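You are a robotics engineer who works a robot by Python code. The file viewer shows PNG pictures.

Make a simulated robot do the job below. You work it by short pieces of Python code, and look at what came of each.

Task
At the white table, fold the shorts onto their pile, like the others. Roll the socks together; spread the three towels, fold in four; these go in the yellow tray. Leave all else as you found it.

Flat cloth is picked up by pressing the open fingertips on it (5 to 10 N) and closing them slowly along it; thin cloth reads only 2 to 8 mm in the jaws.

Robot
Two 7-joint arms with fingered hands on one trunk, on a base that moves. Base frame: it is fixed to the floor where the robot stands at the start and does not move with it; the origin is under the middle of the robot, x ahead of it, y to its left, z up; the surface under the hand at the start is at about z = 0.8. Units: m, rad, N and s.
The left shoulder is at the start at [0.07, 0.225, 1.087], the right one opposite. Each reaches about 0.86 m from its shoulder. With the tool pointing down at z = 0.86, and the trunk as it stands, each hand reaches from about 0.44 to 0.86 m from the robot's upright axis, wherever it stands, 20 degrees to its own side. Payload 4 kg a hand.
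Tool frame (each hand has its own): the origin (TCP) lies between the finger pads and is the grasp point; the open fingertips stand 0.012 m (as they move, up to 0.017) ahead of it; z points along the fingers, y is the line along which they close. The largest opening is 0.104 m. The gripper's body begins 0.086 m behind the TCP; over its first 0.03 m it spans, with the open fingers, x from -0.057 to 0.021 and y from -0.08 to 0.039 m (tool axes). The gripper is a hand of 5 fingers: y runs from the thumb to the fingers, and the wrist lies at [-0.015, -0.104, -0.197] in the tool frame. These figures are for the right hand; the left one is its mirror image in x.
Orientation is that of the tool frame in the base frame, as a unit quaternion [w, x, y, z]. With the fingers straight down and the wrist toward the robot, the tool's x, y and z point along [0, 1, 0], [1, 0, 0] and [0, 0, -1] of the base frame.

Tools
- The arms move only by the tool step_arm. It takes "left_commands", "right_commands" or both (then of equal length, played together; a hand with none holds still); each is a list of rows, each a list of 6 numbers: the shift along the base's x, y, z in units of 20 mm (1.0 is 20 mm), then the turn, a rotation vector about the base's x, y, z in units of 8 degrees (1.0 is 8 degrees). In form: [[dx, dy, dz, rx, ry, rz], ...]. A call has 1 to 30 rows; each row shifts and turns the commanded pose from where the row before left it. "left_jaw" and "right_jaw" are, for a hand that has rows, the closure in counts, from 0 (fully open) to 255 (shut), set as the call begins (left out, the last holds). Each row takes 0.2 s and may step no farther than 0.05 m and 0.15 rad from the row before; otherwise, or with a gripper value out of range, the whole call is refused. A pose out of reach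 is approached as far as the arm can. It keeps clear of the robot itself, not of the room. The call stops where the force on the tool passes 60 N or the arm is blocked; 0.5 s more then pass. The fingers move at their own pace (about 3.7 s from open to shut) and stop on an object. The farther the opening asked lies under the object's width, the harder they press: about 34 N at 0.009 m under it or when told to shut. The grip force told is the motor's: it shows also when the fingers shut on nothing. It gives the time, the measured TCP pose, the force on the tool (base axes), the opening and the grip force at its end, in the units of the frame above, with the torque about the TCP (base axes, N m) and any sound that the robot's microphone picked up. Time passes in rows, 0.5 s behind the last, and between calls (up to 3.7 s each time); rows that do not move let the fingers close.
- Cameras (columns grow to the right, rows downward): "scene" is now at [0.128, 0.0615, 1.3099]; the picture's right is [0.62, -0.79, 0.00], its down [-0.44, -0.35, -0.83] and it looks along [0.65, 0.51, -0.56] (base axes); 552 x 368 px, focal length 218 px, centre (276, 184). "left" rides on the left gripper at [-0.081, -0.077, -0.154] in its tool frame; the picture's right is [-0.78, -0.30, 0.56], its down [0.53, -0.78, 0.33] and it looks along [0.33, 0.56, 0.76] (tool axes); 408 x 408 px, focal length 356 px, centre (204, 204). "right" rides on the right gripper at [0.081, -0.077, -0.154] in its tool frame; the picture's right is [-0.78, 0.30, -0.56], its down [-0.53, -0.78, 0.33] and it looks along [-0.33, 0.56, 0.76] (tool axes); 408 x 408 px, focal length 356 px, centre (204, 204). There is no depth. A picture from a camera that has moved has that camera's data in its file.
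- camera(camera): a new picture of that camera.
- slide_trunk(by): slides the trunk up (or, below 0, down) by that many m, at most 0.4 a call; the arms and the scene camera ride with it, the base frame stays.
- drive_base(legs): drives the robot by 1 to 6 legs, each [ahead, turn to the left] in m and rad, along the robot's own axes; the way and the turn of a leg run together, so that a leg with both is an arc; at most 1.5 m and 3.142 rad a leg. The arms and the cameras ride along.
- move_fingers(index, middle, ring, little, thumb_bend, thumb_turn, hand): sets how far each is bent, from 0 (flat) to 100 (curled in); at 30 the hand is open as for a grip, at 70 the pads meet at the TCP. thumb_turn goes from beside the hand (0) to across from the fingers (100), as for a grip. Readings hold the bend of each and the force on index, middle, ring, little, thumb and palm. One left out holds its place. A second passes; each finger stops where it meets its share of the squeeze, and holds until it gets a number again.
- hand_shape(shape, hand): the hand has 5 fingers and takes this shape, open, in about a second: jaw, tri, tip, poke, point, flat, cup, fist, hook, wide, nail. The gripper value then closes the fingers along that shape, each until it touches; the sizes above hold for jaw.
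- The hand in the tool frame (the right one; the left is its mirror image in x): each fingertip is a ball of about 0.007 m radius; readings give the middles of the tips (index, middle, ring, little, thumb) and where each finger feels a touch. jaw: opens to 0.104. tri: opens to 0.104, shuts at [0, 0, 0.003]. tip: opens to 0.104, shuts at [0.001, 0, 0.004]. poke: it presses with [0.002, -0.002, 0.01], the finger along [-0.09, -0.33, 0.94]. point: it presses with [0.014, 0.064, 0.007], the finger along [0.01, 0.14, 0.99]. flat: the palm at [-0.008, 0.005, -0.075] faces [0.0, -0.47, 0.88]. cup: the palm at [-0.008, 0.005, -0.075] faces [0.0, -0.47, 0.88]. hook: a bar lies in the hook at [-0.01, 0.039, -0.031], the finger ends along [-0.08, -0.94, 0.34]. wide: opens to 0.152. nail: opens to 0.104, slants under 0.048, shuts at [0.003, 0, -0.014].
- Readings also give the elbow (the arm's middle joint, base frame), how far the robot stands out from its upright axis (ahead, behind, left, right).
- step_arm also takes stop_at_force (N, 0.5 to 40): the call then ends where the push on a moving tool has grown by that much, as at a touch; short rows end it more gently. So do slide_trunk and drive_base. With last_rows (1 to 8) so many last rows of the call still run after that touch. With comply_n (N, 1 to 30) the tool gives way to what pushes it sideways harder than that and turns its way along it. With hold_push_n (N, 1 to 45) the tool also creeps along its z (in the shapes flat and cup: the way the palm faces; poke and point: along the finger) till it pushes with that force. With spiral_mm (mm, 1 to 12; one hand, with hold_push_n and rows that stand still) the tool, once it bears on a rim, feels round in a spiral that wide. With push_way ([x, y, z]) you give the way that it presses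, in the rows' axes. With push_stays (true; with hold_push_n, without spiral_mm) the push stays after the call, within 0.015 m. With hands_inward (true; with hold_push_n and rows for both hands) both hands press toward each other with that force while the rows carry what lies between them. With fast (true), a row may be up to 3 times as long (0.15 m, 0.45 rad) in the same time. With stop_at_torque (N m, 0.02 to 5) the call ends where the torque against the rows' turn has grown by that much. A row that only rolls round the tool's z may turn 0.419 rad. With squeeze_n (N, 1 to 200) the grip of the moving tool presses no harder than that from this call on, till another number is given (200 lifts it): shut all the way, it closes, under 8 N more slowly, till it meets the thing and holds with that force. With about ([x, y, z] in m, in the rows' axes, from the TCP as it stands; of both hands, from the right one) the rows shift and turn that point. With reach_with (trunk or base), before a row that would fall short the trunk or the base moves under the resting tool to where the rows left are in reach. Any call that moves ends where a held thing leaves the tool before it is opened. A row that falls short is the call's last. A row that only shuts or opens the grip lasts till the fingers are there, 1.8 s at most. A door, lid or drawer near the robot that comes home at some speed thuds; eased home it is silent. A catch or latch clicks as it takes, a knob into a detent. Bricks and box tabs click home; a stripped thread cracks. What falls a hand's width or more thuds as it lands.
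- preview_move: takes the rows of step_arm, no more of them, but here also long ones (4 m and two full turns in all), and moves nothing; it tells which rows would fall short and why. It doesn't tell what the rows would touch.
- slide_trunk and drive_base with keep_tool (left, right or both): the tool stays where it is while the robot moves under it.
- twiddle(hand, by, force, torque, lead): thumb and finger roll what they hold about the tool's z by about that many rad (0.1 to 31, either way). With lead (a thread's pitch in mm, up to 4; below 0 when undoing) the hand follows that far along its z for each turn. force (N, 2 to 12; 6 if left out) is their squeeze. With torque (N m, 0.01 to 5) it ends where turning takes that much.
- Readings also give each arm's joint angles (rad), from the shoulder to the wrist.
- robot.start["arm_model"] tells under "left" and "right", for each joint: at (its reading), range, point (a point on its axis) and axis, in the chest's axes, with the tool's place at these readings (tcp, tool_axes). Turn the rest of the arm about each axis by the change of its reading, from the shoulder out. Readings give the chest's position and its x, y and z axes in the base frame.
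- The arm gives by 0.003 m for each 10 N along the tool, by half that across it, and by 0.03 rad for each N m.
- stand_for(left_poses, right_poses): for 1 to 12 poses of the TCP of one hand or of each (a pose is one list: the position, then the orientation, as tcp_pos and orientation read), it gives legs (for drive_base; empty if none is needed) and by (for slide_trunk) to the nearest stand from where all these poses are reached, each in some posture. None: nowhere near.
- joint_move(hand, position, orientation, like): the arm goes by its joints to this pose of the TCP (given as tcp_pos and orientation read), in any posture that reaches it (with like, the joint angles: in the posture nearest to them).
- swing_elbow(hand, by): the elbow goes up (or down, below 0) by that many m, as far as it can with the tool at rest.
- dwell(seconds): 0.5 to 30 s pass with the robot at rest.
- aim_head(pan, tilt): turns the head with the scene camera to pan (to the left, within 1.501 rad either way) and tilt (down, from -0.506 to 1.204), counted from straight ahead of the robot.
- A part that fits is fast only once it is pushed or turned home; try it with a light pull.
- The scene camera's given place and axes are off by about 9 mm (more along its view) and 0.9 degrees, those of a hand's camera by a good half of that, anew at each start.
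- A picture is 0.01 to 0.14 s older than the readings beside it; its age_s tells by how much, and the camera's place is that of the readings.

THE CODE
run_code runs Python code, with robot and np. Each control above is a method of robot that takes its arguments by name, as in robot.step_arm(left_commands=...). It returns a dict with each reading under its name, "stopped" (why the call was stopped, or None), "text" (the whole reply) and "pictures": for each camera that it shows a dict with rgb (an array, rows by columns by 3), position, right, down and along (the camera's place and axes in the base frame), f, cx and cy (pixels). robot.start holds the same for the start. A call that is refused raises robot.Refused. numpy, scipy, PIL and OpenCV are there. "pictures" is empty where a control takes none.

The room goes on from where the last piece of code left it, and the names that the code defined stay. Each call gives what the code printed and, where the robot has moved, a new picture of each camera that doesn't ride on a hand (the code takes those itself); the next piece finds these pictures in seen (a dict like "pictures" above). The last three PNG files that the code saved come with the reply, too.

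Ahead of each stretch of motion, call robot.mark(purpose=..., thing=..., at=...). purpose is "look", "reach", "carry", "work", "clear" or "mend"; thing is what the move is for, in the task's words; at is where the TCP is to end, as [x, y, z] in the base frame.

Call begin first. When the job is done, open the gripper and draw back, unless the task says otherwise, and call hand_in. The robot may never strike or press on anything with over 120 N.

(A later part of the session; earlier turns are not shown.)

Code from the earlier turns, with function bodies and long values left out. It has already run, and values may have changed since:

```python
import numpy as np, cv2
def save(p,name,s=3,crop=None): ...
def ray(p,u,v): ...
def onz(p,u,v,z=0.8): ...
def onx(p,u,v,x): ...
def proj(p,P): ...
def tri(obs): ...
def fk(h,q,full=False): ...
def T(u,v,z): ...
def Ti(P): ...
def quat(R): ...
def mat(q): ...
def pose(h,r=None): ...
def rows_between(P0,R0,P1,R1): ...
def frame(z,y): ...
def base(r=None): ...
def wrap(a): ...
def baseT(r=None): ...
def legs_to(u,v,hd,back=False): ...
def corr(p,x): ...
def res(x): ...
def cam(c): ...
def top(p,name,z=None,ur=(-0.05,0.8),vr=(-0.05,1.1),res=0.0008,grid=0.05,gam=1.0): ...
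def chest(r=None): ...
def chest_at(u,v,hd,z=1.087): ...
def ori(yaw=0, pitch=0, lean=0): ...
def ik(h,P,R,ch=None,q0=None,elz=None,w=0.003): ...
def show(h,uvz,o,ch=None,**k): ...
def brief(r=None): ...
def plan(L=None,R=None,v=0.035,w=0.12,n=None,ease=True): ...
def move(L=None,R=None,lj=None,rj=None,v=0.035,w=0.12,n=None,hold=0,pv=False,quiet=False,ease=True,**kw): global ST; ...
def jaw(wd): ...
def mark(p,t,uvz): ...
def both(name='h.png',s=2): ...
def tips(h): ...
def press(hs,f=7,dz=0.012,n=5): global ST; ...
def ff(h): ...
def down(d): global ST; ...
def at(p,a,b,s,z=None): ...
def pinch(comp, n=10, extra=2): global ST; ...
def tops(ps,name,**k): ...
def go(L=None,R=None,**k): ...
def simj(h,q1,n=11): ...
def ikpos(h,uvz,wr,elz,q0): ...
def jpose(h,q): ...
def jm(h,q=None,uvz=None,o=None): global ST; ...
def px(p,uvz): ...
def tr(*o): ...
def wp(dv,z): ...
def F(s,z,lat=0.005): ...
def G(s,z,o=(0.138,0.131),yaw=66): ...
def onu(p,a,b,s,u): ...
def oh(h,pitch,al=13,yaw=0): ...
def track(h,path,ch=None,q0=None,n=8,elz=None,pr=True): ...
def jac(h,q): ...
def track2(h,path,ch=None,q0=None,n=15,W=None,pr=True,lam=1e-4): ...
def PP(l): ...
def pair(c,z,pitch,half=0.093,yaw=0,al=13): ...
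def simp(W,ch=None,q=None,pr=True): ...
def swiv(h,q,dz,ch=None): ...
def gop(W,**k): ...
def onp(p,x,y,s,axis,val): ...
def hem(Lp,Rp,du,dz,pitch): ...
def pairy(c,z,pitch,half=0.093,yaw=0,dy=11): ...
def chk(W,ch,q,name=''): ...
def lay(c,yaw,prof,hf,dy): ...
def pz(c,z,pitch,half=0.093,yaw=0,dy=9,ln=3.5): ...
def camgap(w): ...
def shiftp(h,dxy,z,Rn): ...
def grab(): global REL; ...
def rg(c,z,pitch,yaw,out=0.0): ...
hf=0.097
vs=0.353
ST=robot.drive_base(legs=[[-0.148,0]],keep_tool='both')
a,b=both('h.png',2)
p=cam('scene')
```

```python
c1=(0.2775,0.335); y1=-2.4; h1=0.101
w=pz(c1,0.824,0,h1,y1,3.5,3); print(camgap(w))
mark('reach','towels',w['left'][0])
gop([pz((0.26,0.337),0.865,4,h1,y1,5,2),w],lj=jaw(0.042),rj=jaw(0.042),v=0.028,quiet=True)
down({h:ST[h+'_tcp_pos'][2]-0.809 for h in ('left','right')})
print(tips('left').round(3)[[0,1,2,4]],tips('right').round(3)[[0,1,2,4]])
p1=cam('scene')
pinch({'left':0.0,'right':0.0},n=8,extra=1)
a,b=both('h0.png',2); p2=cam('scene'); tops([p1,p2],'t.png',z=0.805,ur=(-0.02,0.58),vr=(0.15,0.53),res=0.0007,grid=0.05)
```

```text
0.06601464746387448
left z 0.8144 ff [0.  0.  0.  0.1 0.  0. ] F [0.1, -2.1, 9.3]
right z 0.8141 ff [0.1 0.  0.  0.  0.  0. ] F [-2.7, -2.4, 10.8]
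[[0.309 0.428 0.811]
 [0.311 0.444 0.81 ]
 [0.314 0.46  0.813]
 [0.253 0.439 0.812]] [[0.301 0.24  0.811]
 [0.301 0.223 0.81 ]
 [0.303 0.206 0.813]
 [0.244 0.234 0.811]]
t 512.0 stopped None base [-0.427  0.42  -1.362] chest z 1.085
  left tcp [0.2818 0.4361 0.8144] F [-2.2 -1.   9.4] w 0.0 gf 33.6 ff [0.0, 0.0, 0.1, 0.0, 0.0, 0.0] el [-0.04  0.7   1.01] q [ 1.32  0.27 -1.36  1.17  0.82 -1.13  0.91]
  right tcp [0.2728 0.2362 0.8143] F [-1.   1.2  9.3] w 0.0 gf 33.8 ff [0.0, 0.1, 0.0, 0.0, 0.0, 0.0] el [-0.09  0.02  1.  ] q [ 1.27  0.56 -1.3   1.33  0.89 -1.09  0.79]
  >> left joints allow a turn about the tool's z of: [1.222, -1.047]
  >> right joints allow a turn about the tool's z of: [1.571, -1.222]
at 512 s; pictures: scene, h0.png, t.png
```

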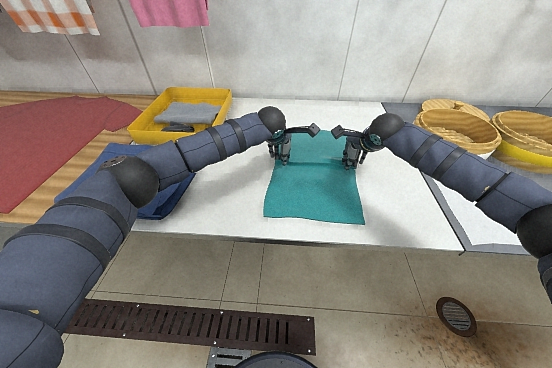

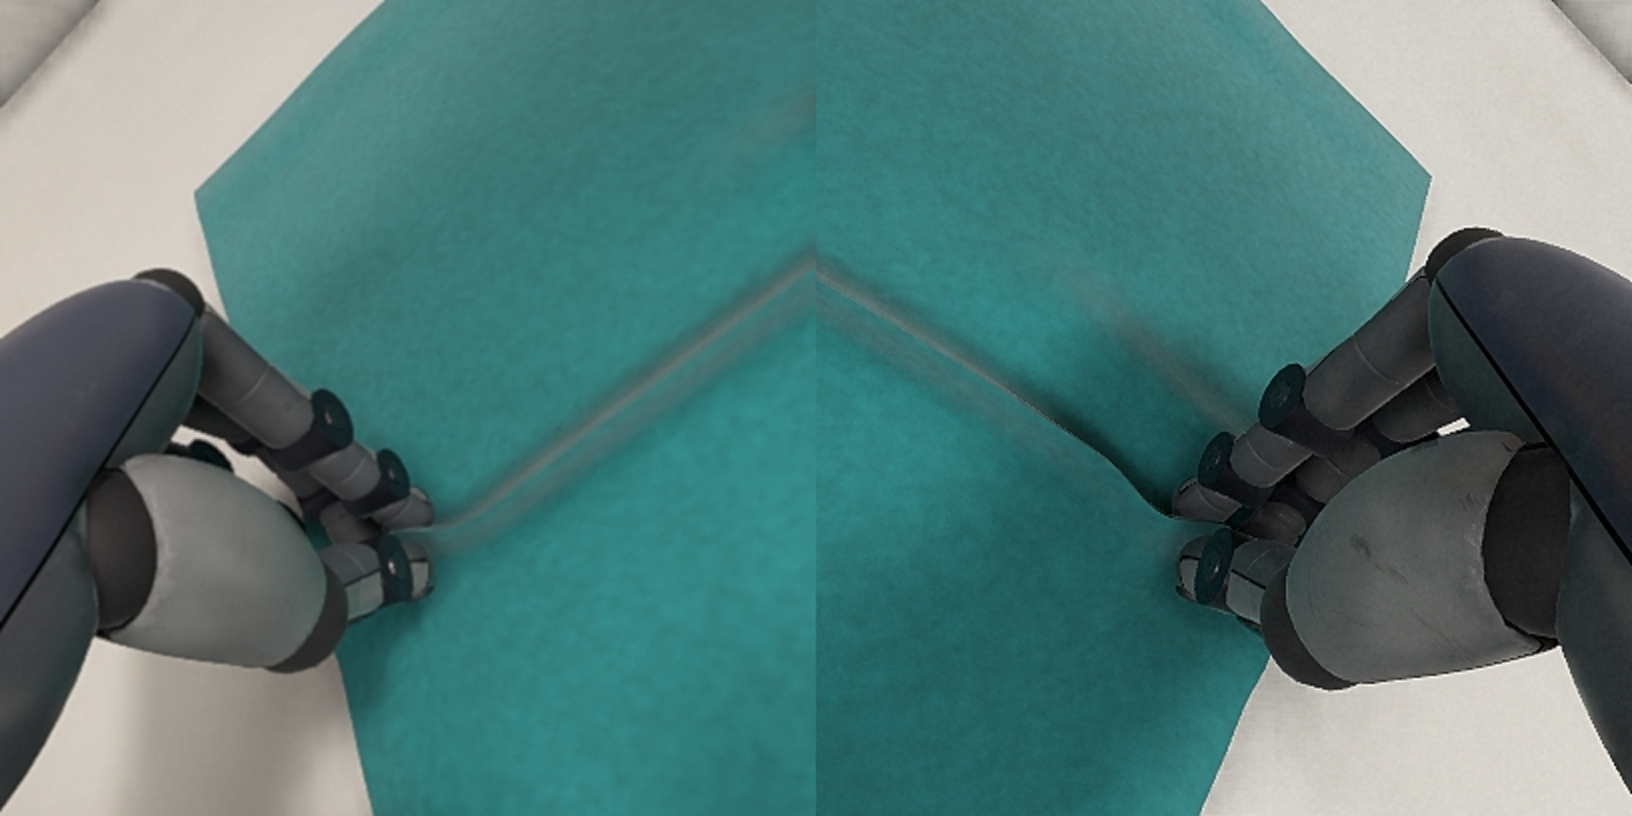

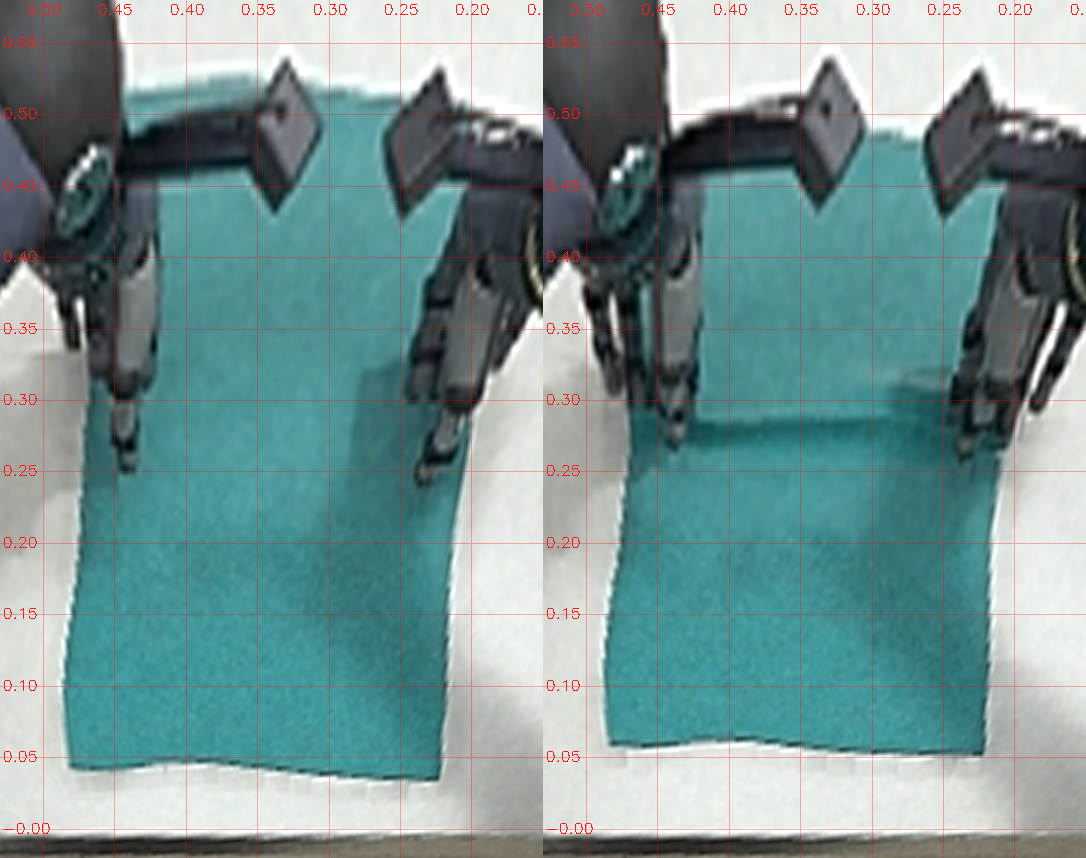

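```python
import inspect
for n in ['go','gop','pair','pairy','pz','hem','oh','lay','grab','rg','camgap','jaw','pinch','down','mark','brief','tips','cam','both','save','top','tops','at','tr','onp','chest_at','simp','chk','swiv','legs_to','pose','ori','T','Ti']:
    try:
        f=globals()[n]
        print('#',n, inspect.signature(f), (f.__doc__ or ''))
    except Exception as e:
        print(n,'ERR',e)
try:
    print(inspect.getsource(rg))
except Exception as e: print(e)
print(brief(ST) if 'brief' in globals() else '')
```

```text
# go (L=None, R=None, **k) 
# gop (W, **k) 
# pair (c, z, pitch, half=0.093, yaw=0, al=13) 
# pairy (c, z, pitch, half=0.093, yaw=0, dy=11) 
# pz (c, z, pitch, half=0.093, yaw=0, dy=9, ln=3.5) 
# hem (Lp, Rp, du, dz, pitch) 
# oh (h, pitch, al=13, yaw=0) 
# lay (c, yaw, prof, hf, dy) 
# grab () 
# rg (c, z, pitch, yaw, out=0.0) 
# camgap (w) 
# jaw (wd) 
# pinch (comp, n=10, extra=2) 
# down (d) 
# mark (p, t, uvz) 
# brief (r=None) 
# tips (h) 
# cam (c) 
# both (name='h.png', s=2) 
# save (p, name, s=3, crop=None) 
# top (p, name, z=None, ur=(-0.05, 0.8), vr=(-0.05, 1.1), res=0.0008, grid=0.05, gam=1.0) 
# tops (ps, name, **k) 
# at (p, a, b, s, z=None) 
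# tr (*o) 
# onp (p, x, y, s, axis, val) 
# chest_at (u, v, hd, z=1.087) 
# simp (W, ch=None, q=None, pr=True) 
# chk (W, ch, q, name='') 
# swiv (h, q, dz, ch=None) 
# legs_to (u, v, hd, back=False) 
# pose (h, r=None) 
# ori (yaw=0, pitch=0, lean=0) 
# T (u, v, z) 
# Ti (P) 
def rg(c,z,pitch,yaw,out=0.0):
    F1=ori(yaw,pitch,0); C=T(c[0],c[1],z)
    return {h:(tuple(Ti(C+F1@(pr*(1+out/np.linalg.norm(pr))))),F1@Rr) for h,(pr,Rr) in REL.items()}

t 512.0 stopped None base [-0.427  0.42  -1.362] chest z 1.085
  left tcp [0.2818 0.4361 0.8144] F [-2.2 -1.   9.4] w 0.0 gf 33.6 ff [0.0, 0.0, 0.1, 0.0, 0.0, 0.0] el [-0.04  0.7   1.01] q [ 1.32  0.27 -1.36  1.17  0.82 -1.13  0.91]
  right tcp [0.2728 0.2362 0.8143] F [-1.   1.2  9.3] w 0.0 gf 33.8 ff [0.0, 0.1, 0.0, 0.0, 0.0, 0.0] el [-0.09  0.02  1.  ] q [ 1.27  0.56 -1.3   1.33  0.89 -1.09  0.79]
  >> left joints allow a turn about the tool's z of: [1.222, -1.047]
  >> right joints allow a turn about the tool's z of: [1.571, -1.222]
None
at 512 s; pictures: none, as the robot has not moved
```

```python
p=cam('scene'); save(p,'s.png',2); both('h.png')
```

```text
at 512 s; pictures: s.png, h.png
```

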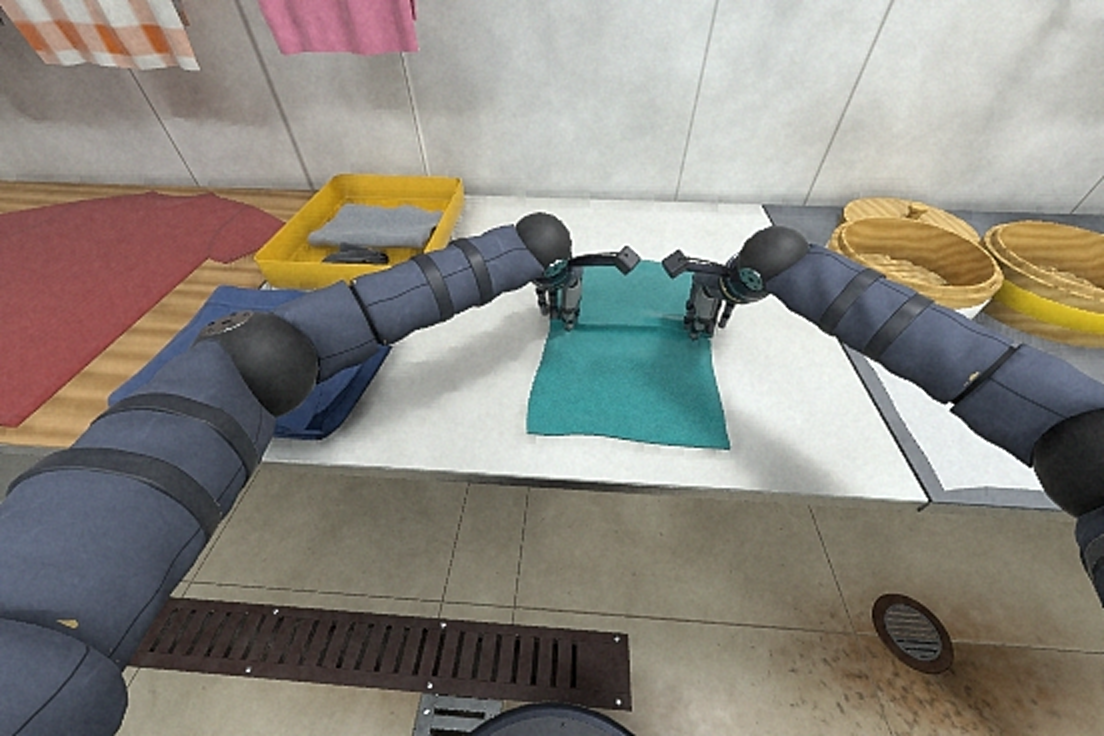

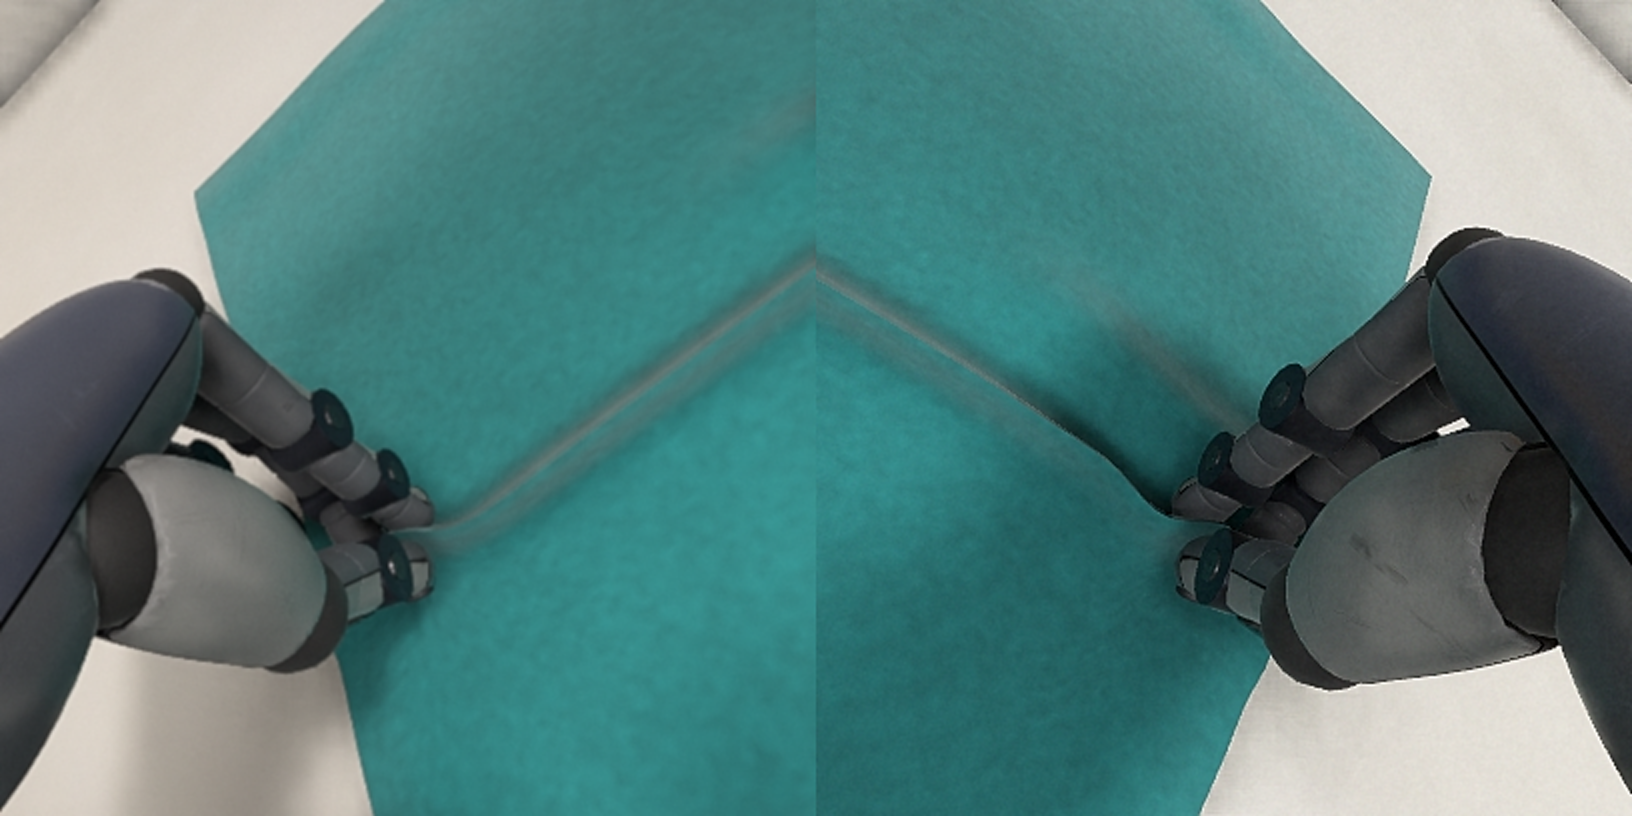

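```python
c,yw=grab()
phi=11; S=np.array([0.388,0.333]); e=np.array([np.cos(np.radians(phi)),np.sin(np.radians(phi))])
WL=[rg(c,0.92,8,yw), rg(c*0.7+S*0.3,1.055,28,4), rg(S,1.065,44,phi)]
WD=[rg(S-s*e,z,p,phi) for s,z,p in [(0.012,1.035,45),(0.06,0.997,46),(0.15,0.908,48),(0.205,0.855,50),(0.235,0.826,51)]]
WO=[rg(S-s*e,z,p,phi) for s,z,p in [(0.237,0.831,51)]]
WB=[rg(S-s*e,z,p,phi) for s,z,p in [(0.268,0.838,50),(0.262,0.872,46)]]+[pairy((0.19,0.31),0.94,12,0.115,6,9)]
q=simp(WL+WD+WO+WB)
print([round(camgap(w),3) for w in WL+WD+WB])
```

```text
centre [0.277 0.336 0.814] yaw -2.6 span 0.200
left [0.28 0.44 0.92] q [ 1.44  0.33 -1.31  1.34  0.79 -1.23  0.97] err 0.000 el [-0.03  0.72  1.05] wr [0.15 0.47 1.1 ] minel 1.01
left [0.3  0.44 1.06] q [ 1.6   0.32 -1.3   1.44  0.54 -1.31  1.15] err 0.000 el [-0.02  0.72  1.1 ] wr [0.12 0.45 1.18] minel 1.01
left [0.37 0.43 1.06] q [ 1.57  0.19 -1.4   1.21  0.17 -1.19  1.34] err 0.000 el [-0.02  0.68  1.09] wr [0.16 0.42 1.13] minel 1.01
left [0.36 0.43 1.03] q [ 1.52  0.21 -1.43  1.29  0.1  -1.23  1.4 ] err 0.000 el [-0.02  0.68  1.07] wr [0.14 0.42 1.1 ] minel 1.01
left [0.31 0.42 1.  ] q [ 1.45  0.26 -1.48  1.49  0.01 -1.38  1.49] err 0.000 el [-0.02  0.7   1.05] wr [0.1  0.41 1.06] minel 1.01
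left [0.22 0.4  0.91] q [ 1.28  0.26 -1.61  1.73 -0.21 -1.62  1.64] err 0.000 el [-0.03  0.7   0.99] wr [0.   0.39 0.96] minel 0.99
left [0.17 0.39 0.86] q [ 1.18  0.22 -1.73  1.79 -0.36 -1.76  1.72] err 0.000 el [-0.04  0.69  0.95] wr [-0.05  0.38  0.9 ] minel 0.95
left [0.14 0.39 0.83] q [ 1.11  0.19 -1.79  1.79 -0.44 -1.83  1.75] err 0.000 el [-0.05  0.68  0.93] wr [-0.08  0.38  0.87] minel 0.93
left [0.14 0.39 0.83] q [ 1.12  0.19 -1.79  1.8  -0.43 -1.84  1.74] err 0.000 el [-0.05  0.68  0.94] wr [-0.08  0.37  0.87] minel 0.93
left [0.11 0.38 0.84] q [ 1.11  0.17 -1.79  1.88 -0.44 -1.93  1.71] err 0.000 el [-0.05  0.67  0.93] wr [-0.11  0.37  0.88] minel 0.93
left [0.11 0.38 0.87] q [ 1.16  0.19 -1.69  1.95 -0.32 -1.93  1.64] err 0.000 el [-0.05  0.68  0.95] wr [-0.1   0.37  0.93] minel 0.93
left [0.18 0.42 0.94] q [ 1.34  0.35 -1.21  1.79  0.58 -1.64  1.17] err 0.000 el [-0.03  0.73  1.02] wr [0.04 0.44 1.11] minel 0.93
right [0.27 0.24 0.92] q [ 1.4   0.63 -1.25  1.49  0.87 -1.18  0.84] err 0.000 el [-0.08  0.01  1.04] wr [0.14 0.21 1.1 ] minel 1.01
right [0.32 0.24 1.06] q [ 1.51  0.64 -1.17  1.47  0.8  -0.99  0.73] err 0.000 el [-0.09  0.    1.07] wr [0.14 0.19 1.18] minel 1.01
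right [0.41 0.23 1.06] q [ 1.46  0.53 -1.17  1.11  0.8  -0.47  0.51] err 0.000 el [-0.07  0.03  1.06] wr [0.21 0.16 1.13] minel 1.01
right [0.4  0.23 1.03] q [ 1.37  0.57 -1.12  1.2   0.65 -0.46  0.6 ] err 0.000 el [-0.08  0.02  1.03] wr [0.19 0.16 1.1 ] minel 1.01
right [0.35 0.22 1.  ] q [ 1.18  0.68 -1.02  1.46  0.43 -0.5   0.76] err 0.000 el [-0.11 -0.01  0.99] wr [0.15 0.15 1.06] minel 0.99
right [0.26 0.21 0.91] q [ 0.72  0.82 -0.79  1.79  0.05 -0.48  0.97] err 0.000 el [-0.2  -0.04  0.92] wr [0.06 0.13 0.96] minel 0.92
right [0.21 0.2  0.86] q [ 0.38  0.82 -0.59  1.9  -0.22 -0.39  1.07] err 0.000 el [-0.26 -0.04  0.87] wr [-0.    0.12  0.9 ] minel 0.87
right [0.18 0.19 0.83] q [ 0.18  0.78 -0.47  1.93 -0.35 -0.32  1.1 ] err 0.000 el [-0.3  -0.04  0.85] wr [-0.03  0.12  0.87] minel 0.85
right [0.17 0.19 0.83] q [ 0.19  0.79 -0.47  1.95 -0.34 -0.33  1.1 ] err 0.000 el [-0.3  -0.04  0.85] wr [-0.03  0.12  0.87] minel 0.85
right [0.14 0.18 0.84] q [ 0.09  0.86 -0.42  2.06 -0.33 -0.37  1.12] err 0.000 el [-0.32 -0.05  0.87] wr [-0.06  0.11  0.88] minel 0.85
right [0.15 0.18 0.87] q [ 0.28  0.99 -0.54  2.12 -0.11 -0.52  1.08] err 0.000 el [-0.29 -0.08  0.91] wr [-0.05  0.11  0.93] minel 0.85
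right [0.2  0.2  0.94] q [ 1.14  0.83 -0.9   1.82  0.9  -1.24  0.54] err 0.000 el [-0.14 -0.05  1.  ] wr [0.07 0.15 1.11] minel 0.85
[np.float64(0.064), np.float64(0.064), np.float64(0.064), np.float64(0.064), np.float64(0.064), np.float64(0.064), np.float64(0.064), np.float64(0.064), np.float64(0.064), np.float64(0.064), np.float64(0.094)]
at 512 s; pictures: none, as the robot has not moved
```

```python
mark('work','teal towel',(S[0],S[1],1.065))
gop(WL,hold=2)
p=cam('scene'); save(p,'s.png',2); both('h.png')
```

```text
t 515.8 stopped None base [-0.427  0.42  -1.362] chest z 1.0853
  left tcp [0.3697 0.4307 1.0599] F [-1.8  0.2  1.4] w 0.0 gf 33.9 ff [0.1, 0.1, 0.1, 0.0, 0.0, 0.0] el [-0.02  0.68  1.09] q [ 1.58  0.2  -1.43  1.22  0.19 -1.19  1.35]
  right tcp [0.4073 0.2327 1.0605] F [0.2 0.8 1.2] w 0.0 gf 34.2 ff [0.0, 0.0, 0.1, 0.0, 0.0, 0.0] el [-0.07  0.03  1.06] q [ 1.46  0.53 -1.16  1.12  0.79 -0.48  0.51]
  >> left joints allow a turn about the tool's z of: [1.047, -1.047]
  >> right joints allow a turn about the tool's z of: [1.745, 0.0]
at 518 s; pictures: scene, s.png, h.png
```

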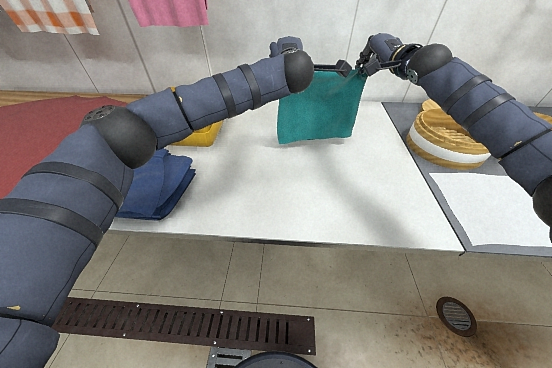

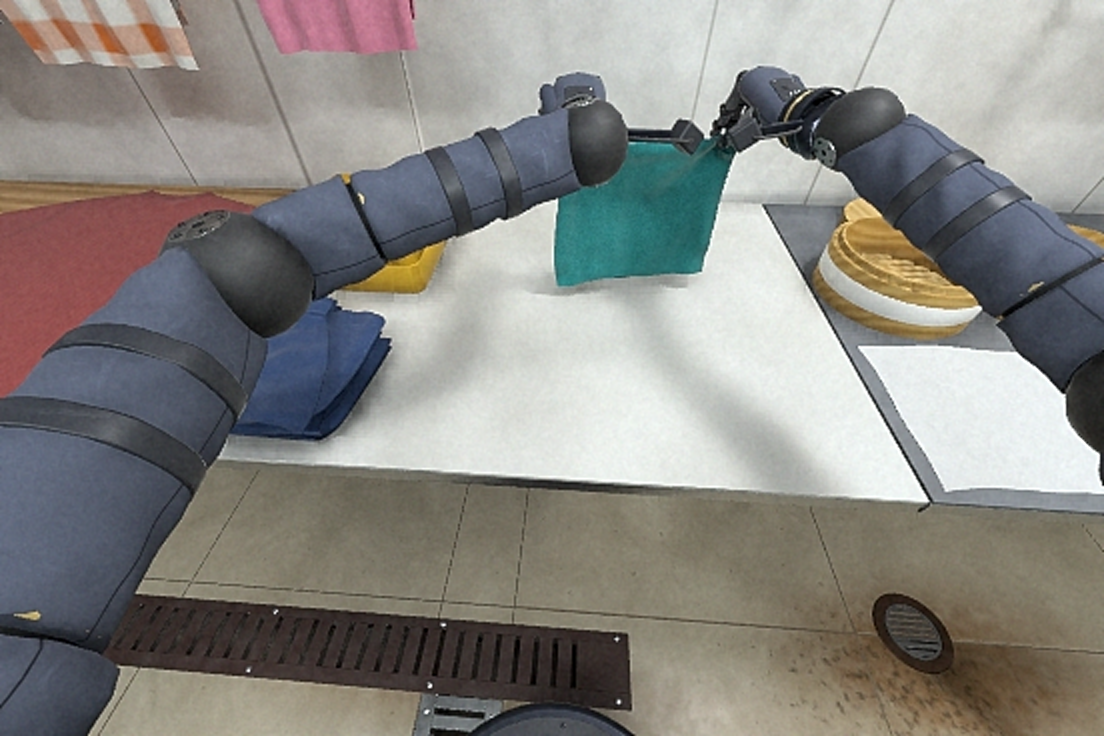

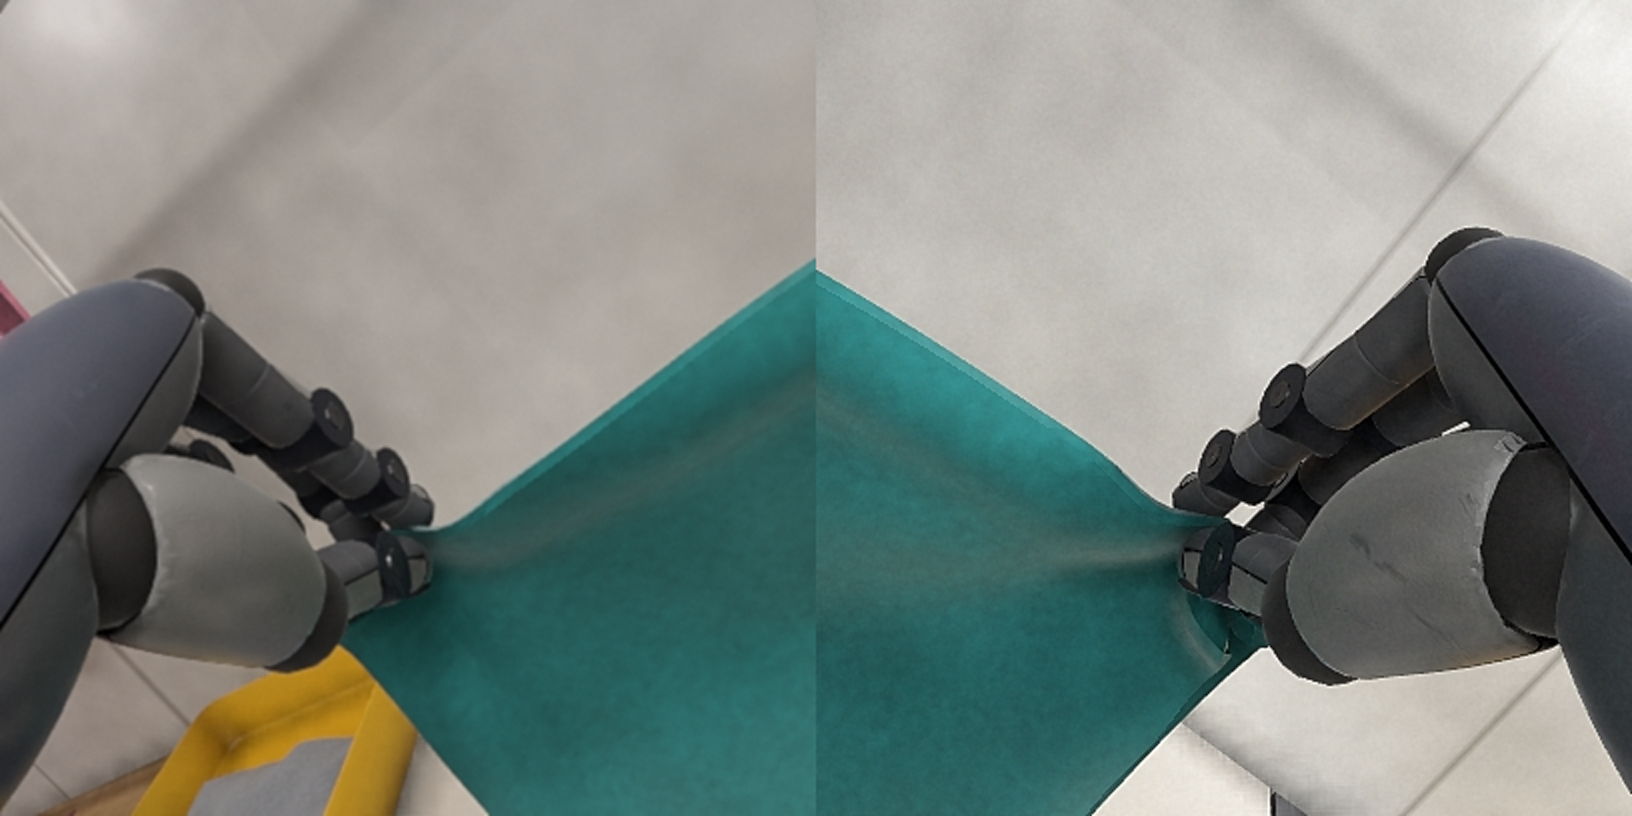

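```python
WD=[rg(S-s*e,z,p,phi) for s,z,p in [(0.017,1.042,45),(0.063,0.997,46),(0.152,0.908,48),(0.207,0.855,50),(0.237,0.826,51)]]
E=S-0.237*e
mark('work','teal towel',(E[0],E[1],0.826))
gop(WD,v=0.025)
p=cam('scene'); save(p,'s.png',2); both('h.png')
```

```text
t 522.4 stopped None base [-0.427  0.42  -1.362] chest z 1.086
  left tcp [0.136  0.3868 0.8259] F [-0.9 -0.4  0.4] w 0.0 gf 33.3 ff [0.1, 0.0, 0.0, 0.0, 0.1, 0.0] el [-0.06  0.68  0.93] q [ 1.1   0.19 -1.79  1.8  -0.45 -1.84  1.75]
  right tcp [0.1743 0.1909 0.826 ] F [0.4 1.8 4.1] w 0.0 gf 34.0 ff [0.0, 0.0, 0.1, 0.1, 0.0, 0.0] el [-0.31 -0.04  0.85] q [ 0.17  0.78 -0.46  1.95 -0.35 -0.32  1.09]
  >> left joints allow a turn about the tool's z of: [2.269, -1.047]
  >> right joints allow a turn about the tool's z of: [1.571, -4.887]
at 522 s; pictures: scene, s.png, h.png
```

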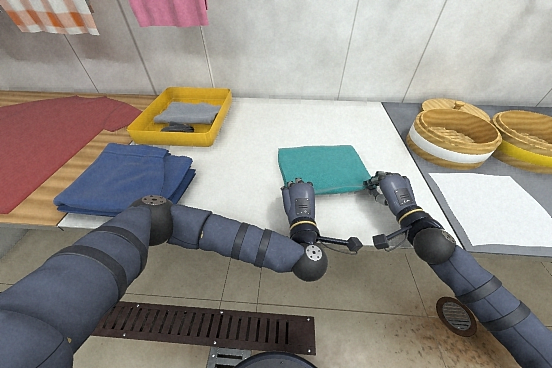

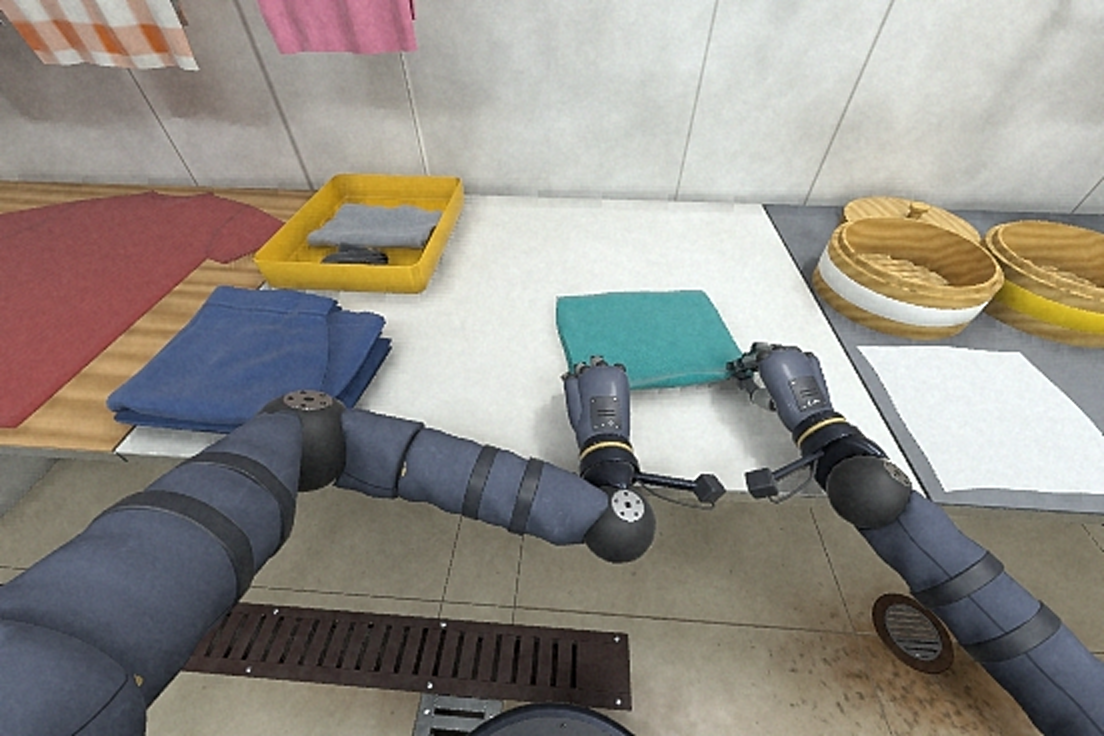

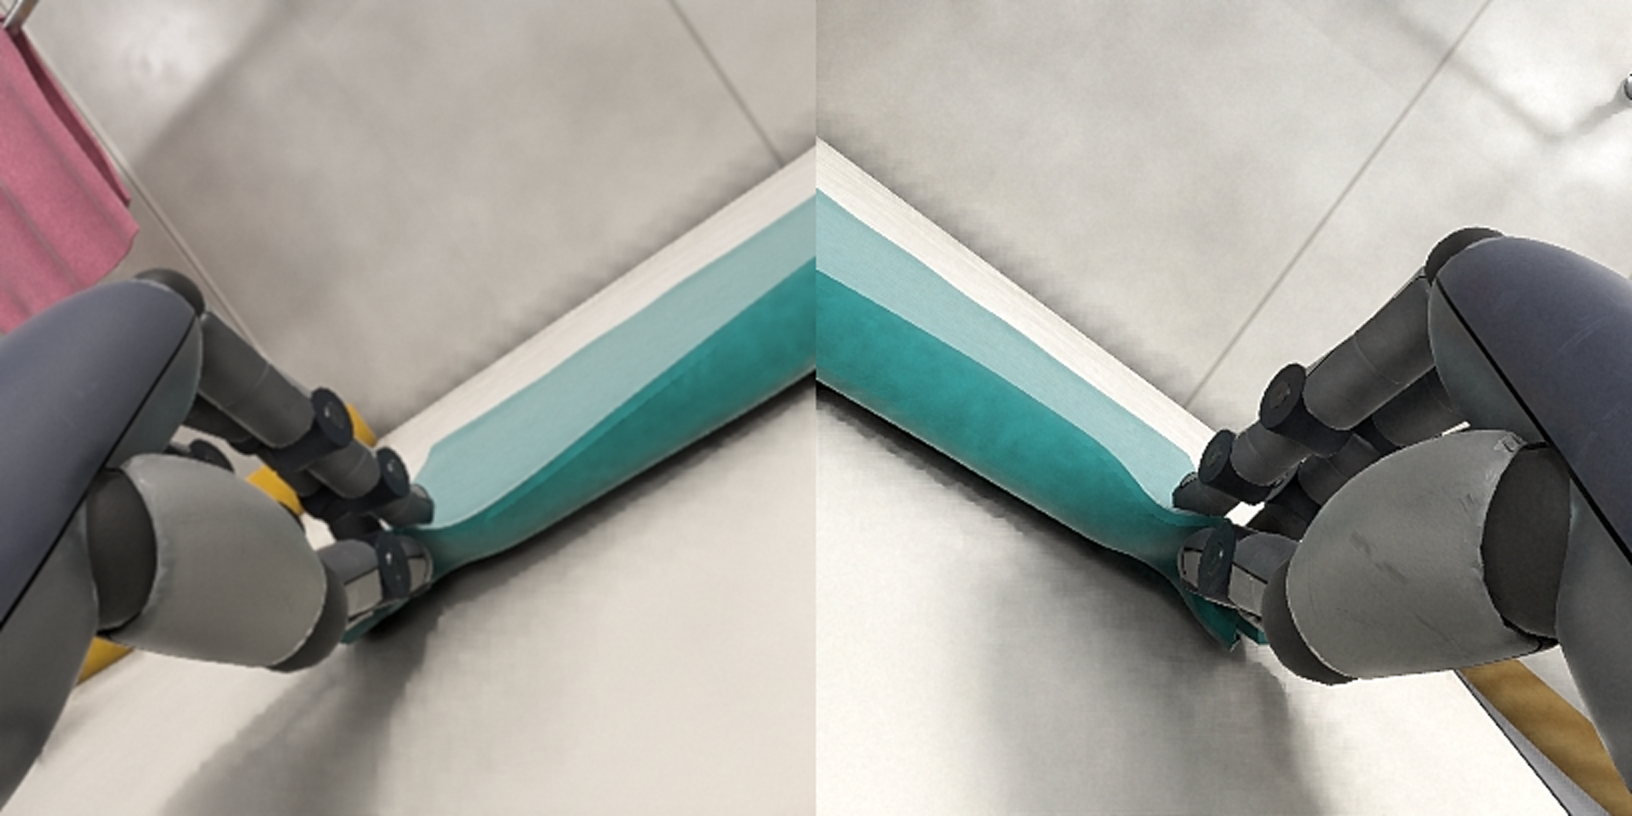

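```python
mark('clear','teal towel',(0.19,0.31,0.94))
gop([rg(S-0.239*e,0.831,51,phi)],lj=jaw(0.028),rj=jaw(0.028),n=4,quiet=True)
gop([rg(S-s*e,z,p,phi) for s,z,p in [(0.270,0.838,50),(0.264,0.872,46)]]+[pairy((0.17,0.31),0.94,12,0.115,6,9)])
ps=cam('scene'); save(ps,'s.png',2); a,b=both('h.png')
tops([ps,a,b],'t.png',z=0.812,ur=(0.05,0.5),vr=(0.1,0.55),res=0.0008)
```

```text
t 525.8 stopped None base [-0.427  0.42  -1.362] chest z 1.0845
  left tcp [0.1584 0.4249 0.9405] F [-0.4 -1.6  0.8] w 0.0298 gf 0.1 ff [0.1, 0.1, 0.0, 0.1, 0.1, 0.0] el [-0.05  0.71  0.97] q [ 1.18  0.29 -1.03  1.88  0.43 -1.78  1.05]
  right tcp [0.1817 0.1953 0.9401] F [-0.6  0.7  1.2] w 0.0282 gf 0.1 ff [0.0, 0.0, 0.0, 0.0, 0.0, 0.0] el [-0.16 -0.06  1.  ] q [ 1.13  0.88 -0.9   1.91  0.9  -1.26  0.59]
  >> left joints allow a turn about the tool's z of: [3.665, -2.094]
  >> right joints allow a turn about the tool's z of: [2.443, -3.316]
at 526 s; pictures: scene, s.png, h.png, t.png
```

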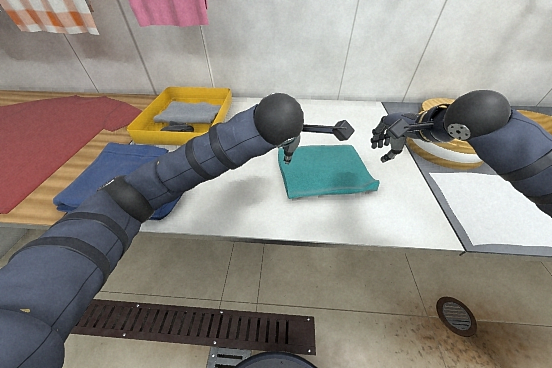

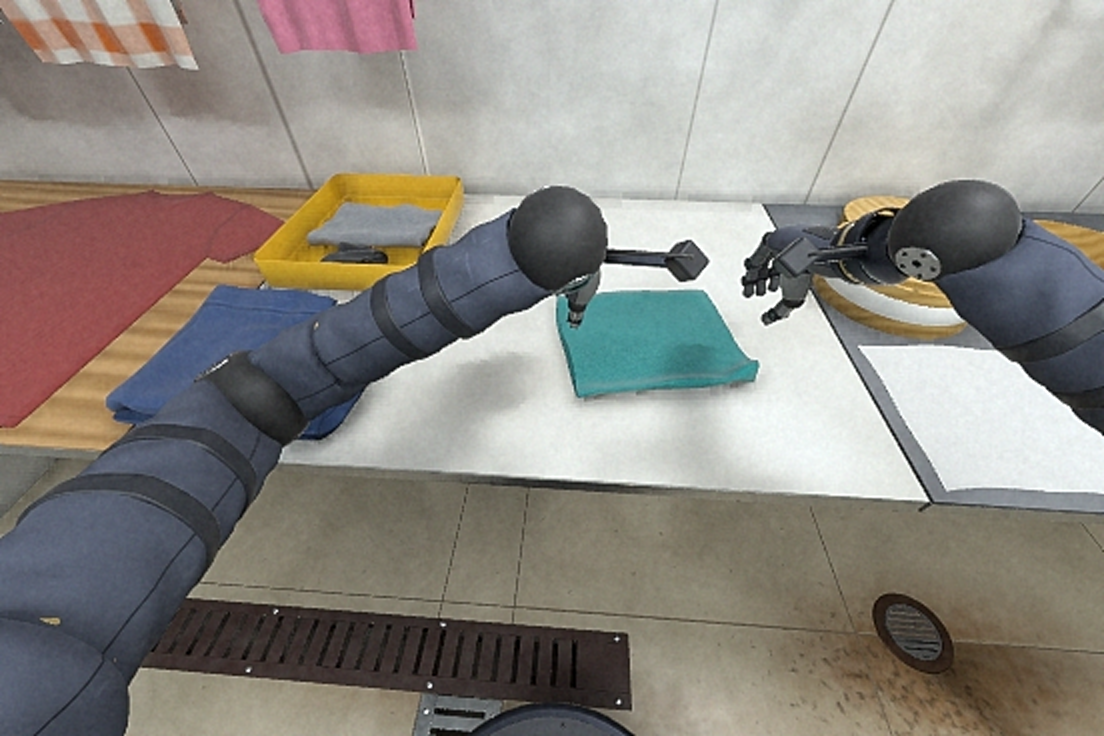

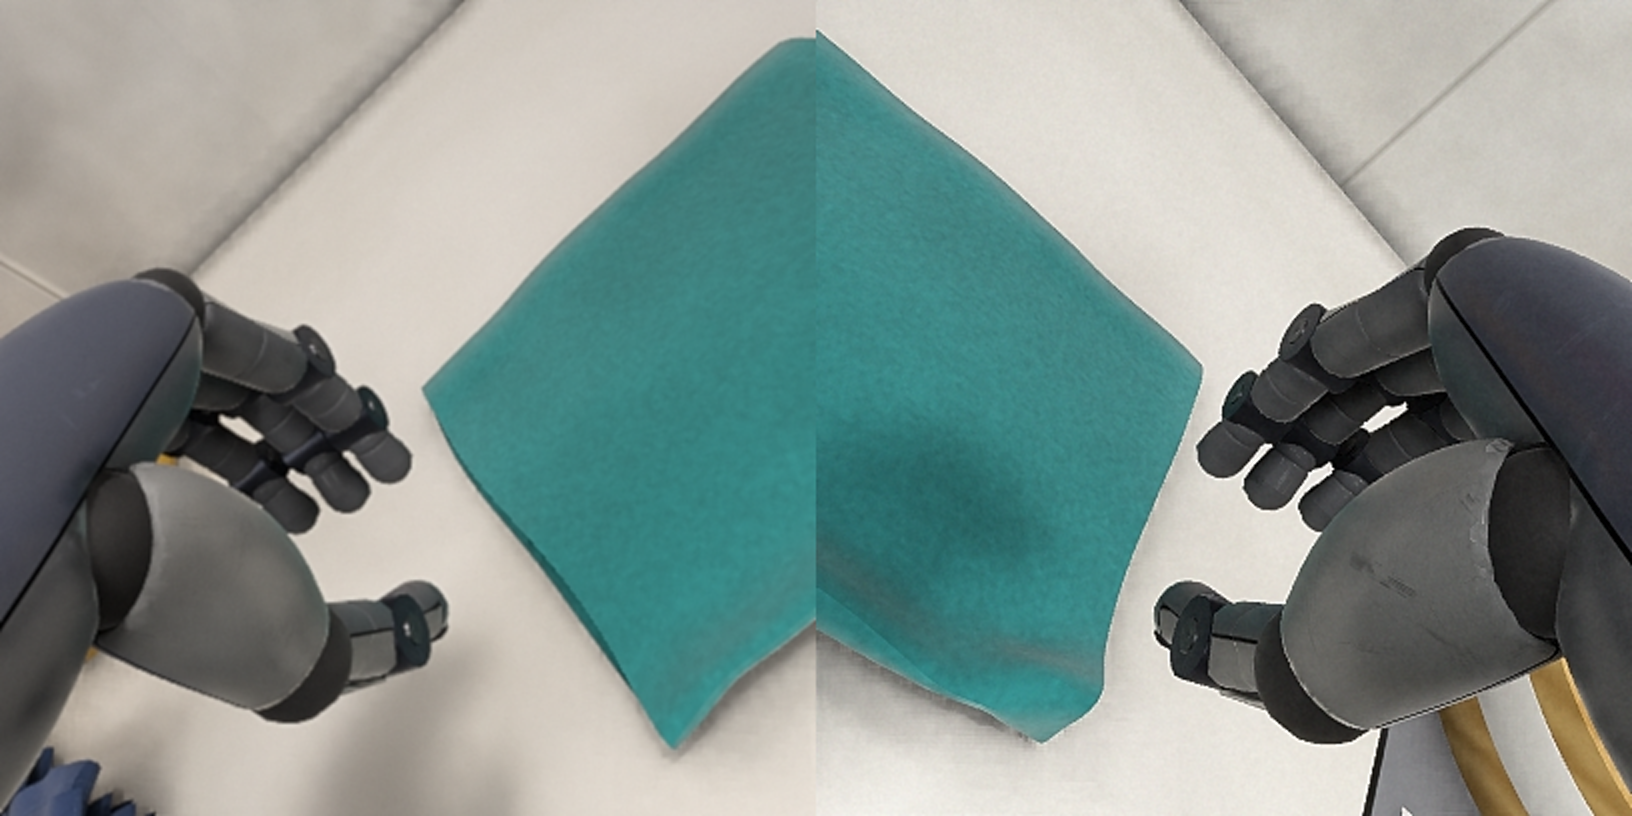

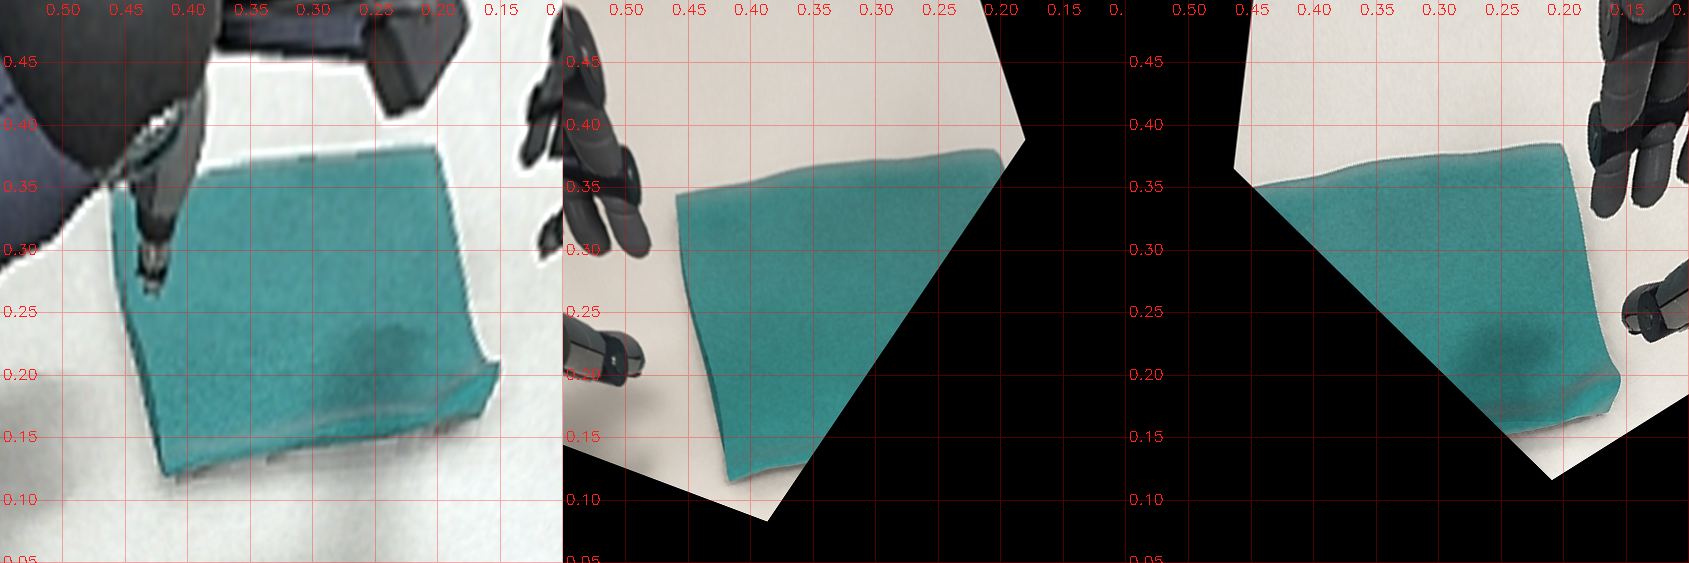

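```python
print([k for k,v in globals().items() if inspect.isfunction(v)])
def cross(c,z,yaw,half=0.085,dy=9,lnL=6.5,lnR=3.5,pitch=0):
    a=pz(c,z,pitch,half,yaw,dy,lnL); b=pz(c,z,pitch,half,yaw,dy,lnR)
    return {'left':a['left'],'right':b['right']}
cc=np.array([0.251,0.311]); yc=-81
q0={h:np.array(ST[h+'_joints']) for h in ('left','right')} if 'left_joints' in ST else None
print([k for k in ST.keys()])
for lnR in (3.5,5,6.5): print(lnR,camgap(cross(cc,0.82,yc,lnR=lnR)))
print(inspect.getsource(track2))
```

```text
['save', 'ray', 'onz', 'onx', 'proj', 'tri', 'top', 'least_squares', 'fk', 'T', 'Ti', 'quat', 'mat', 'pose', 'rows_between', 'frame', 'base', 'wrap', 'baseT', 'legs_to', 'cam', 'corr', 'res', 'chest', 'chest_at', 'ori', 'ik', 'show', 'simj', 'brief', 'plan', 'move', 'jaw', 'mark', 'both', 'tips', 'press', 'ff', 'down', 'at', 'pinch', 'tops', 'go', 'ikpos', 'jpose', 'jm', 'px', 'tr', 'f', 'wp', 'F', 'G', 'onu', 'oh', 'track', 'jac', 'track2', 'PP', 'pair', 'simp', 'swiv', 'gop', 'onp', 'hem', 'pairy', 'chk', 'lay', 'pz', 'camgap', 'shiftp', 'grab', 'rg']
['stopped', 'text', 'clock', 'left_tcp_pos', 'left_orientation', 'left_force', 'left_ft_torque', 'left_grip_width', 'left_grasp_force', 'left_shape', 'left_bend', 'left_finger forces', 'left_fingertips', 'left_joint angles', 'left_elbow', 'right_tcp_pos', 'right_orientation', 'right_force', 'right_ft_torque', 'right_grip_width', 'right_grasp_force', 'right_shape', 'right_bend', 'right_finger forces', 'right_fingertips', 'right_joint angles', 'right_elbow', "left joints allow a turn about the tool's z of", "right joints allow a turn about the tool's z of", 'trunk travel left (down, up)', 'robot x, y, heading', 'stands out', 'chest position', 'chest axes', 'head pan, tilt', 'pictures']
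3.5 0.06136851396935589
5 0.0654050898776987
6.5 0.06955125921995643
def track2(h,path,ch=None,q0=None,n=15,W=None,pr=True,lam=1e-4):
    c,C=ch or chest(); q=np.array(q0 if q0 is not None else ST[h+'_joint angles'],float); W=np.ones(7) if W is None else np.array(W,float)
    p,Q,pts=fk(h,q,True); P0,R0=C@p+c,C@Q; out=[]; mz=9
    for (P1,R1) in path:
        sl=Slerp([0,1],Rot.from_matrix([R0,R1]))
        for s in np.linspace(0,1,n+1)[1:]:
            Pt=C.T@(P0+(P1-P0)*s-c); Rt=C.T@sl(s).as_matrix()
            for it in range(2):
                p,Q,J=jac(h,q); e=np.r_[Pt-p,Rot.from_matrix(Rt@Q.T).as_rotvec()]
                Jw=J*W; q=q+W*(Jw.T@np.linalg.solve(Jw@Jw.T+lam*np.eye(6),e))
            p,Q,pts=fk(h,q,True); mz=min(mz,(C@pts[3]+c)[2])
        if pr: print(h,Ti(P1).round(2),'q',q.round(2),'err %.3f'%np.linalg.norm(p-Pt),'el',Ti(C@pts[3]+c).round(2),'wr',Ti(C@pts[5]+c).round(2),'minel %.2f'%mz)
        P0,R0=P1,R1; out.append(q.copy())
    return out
at 526 s; pictures: none, as the robot has not moved
```

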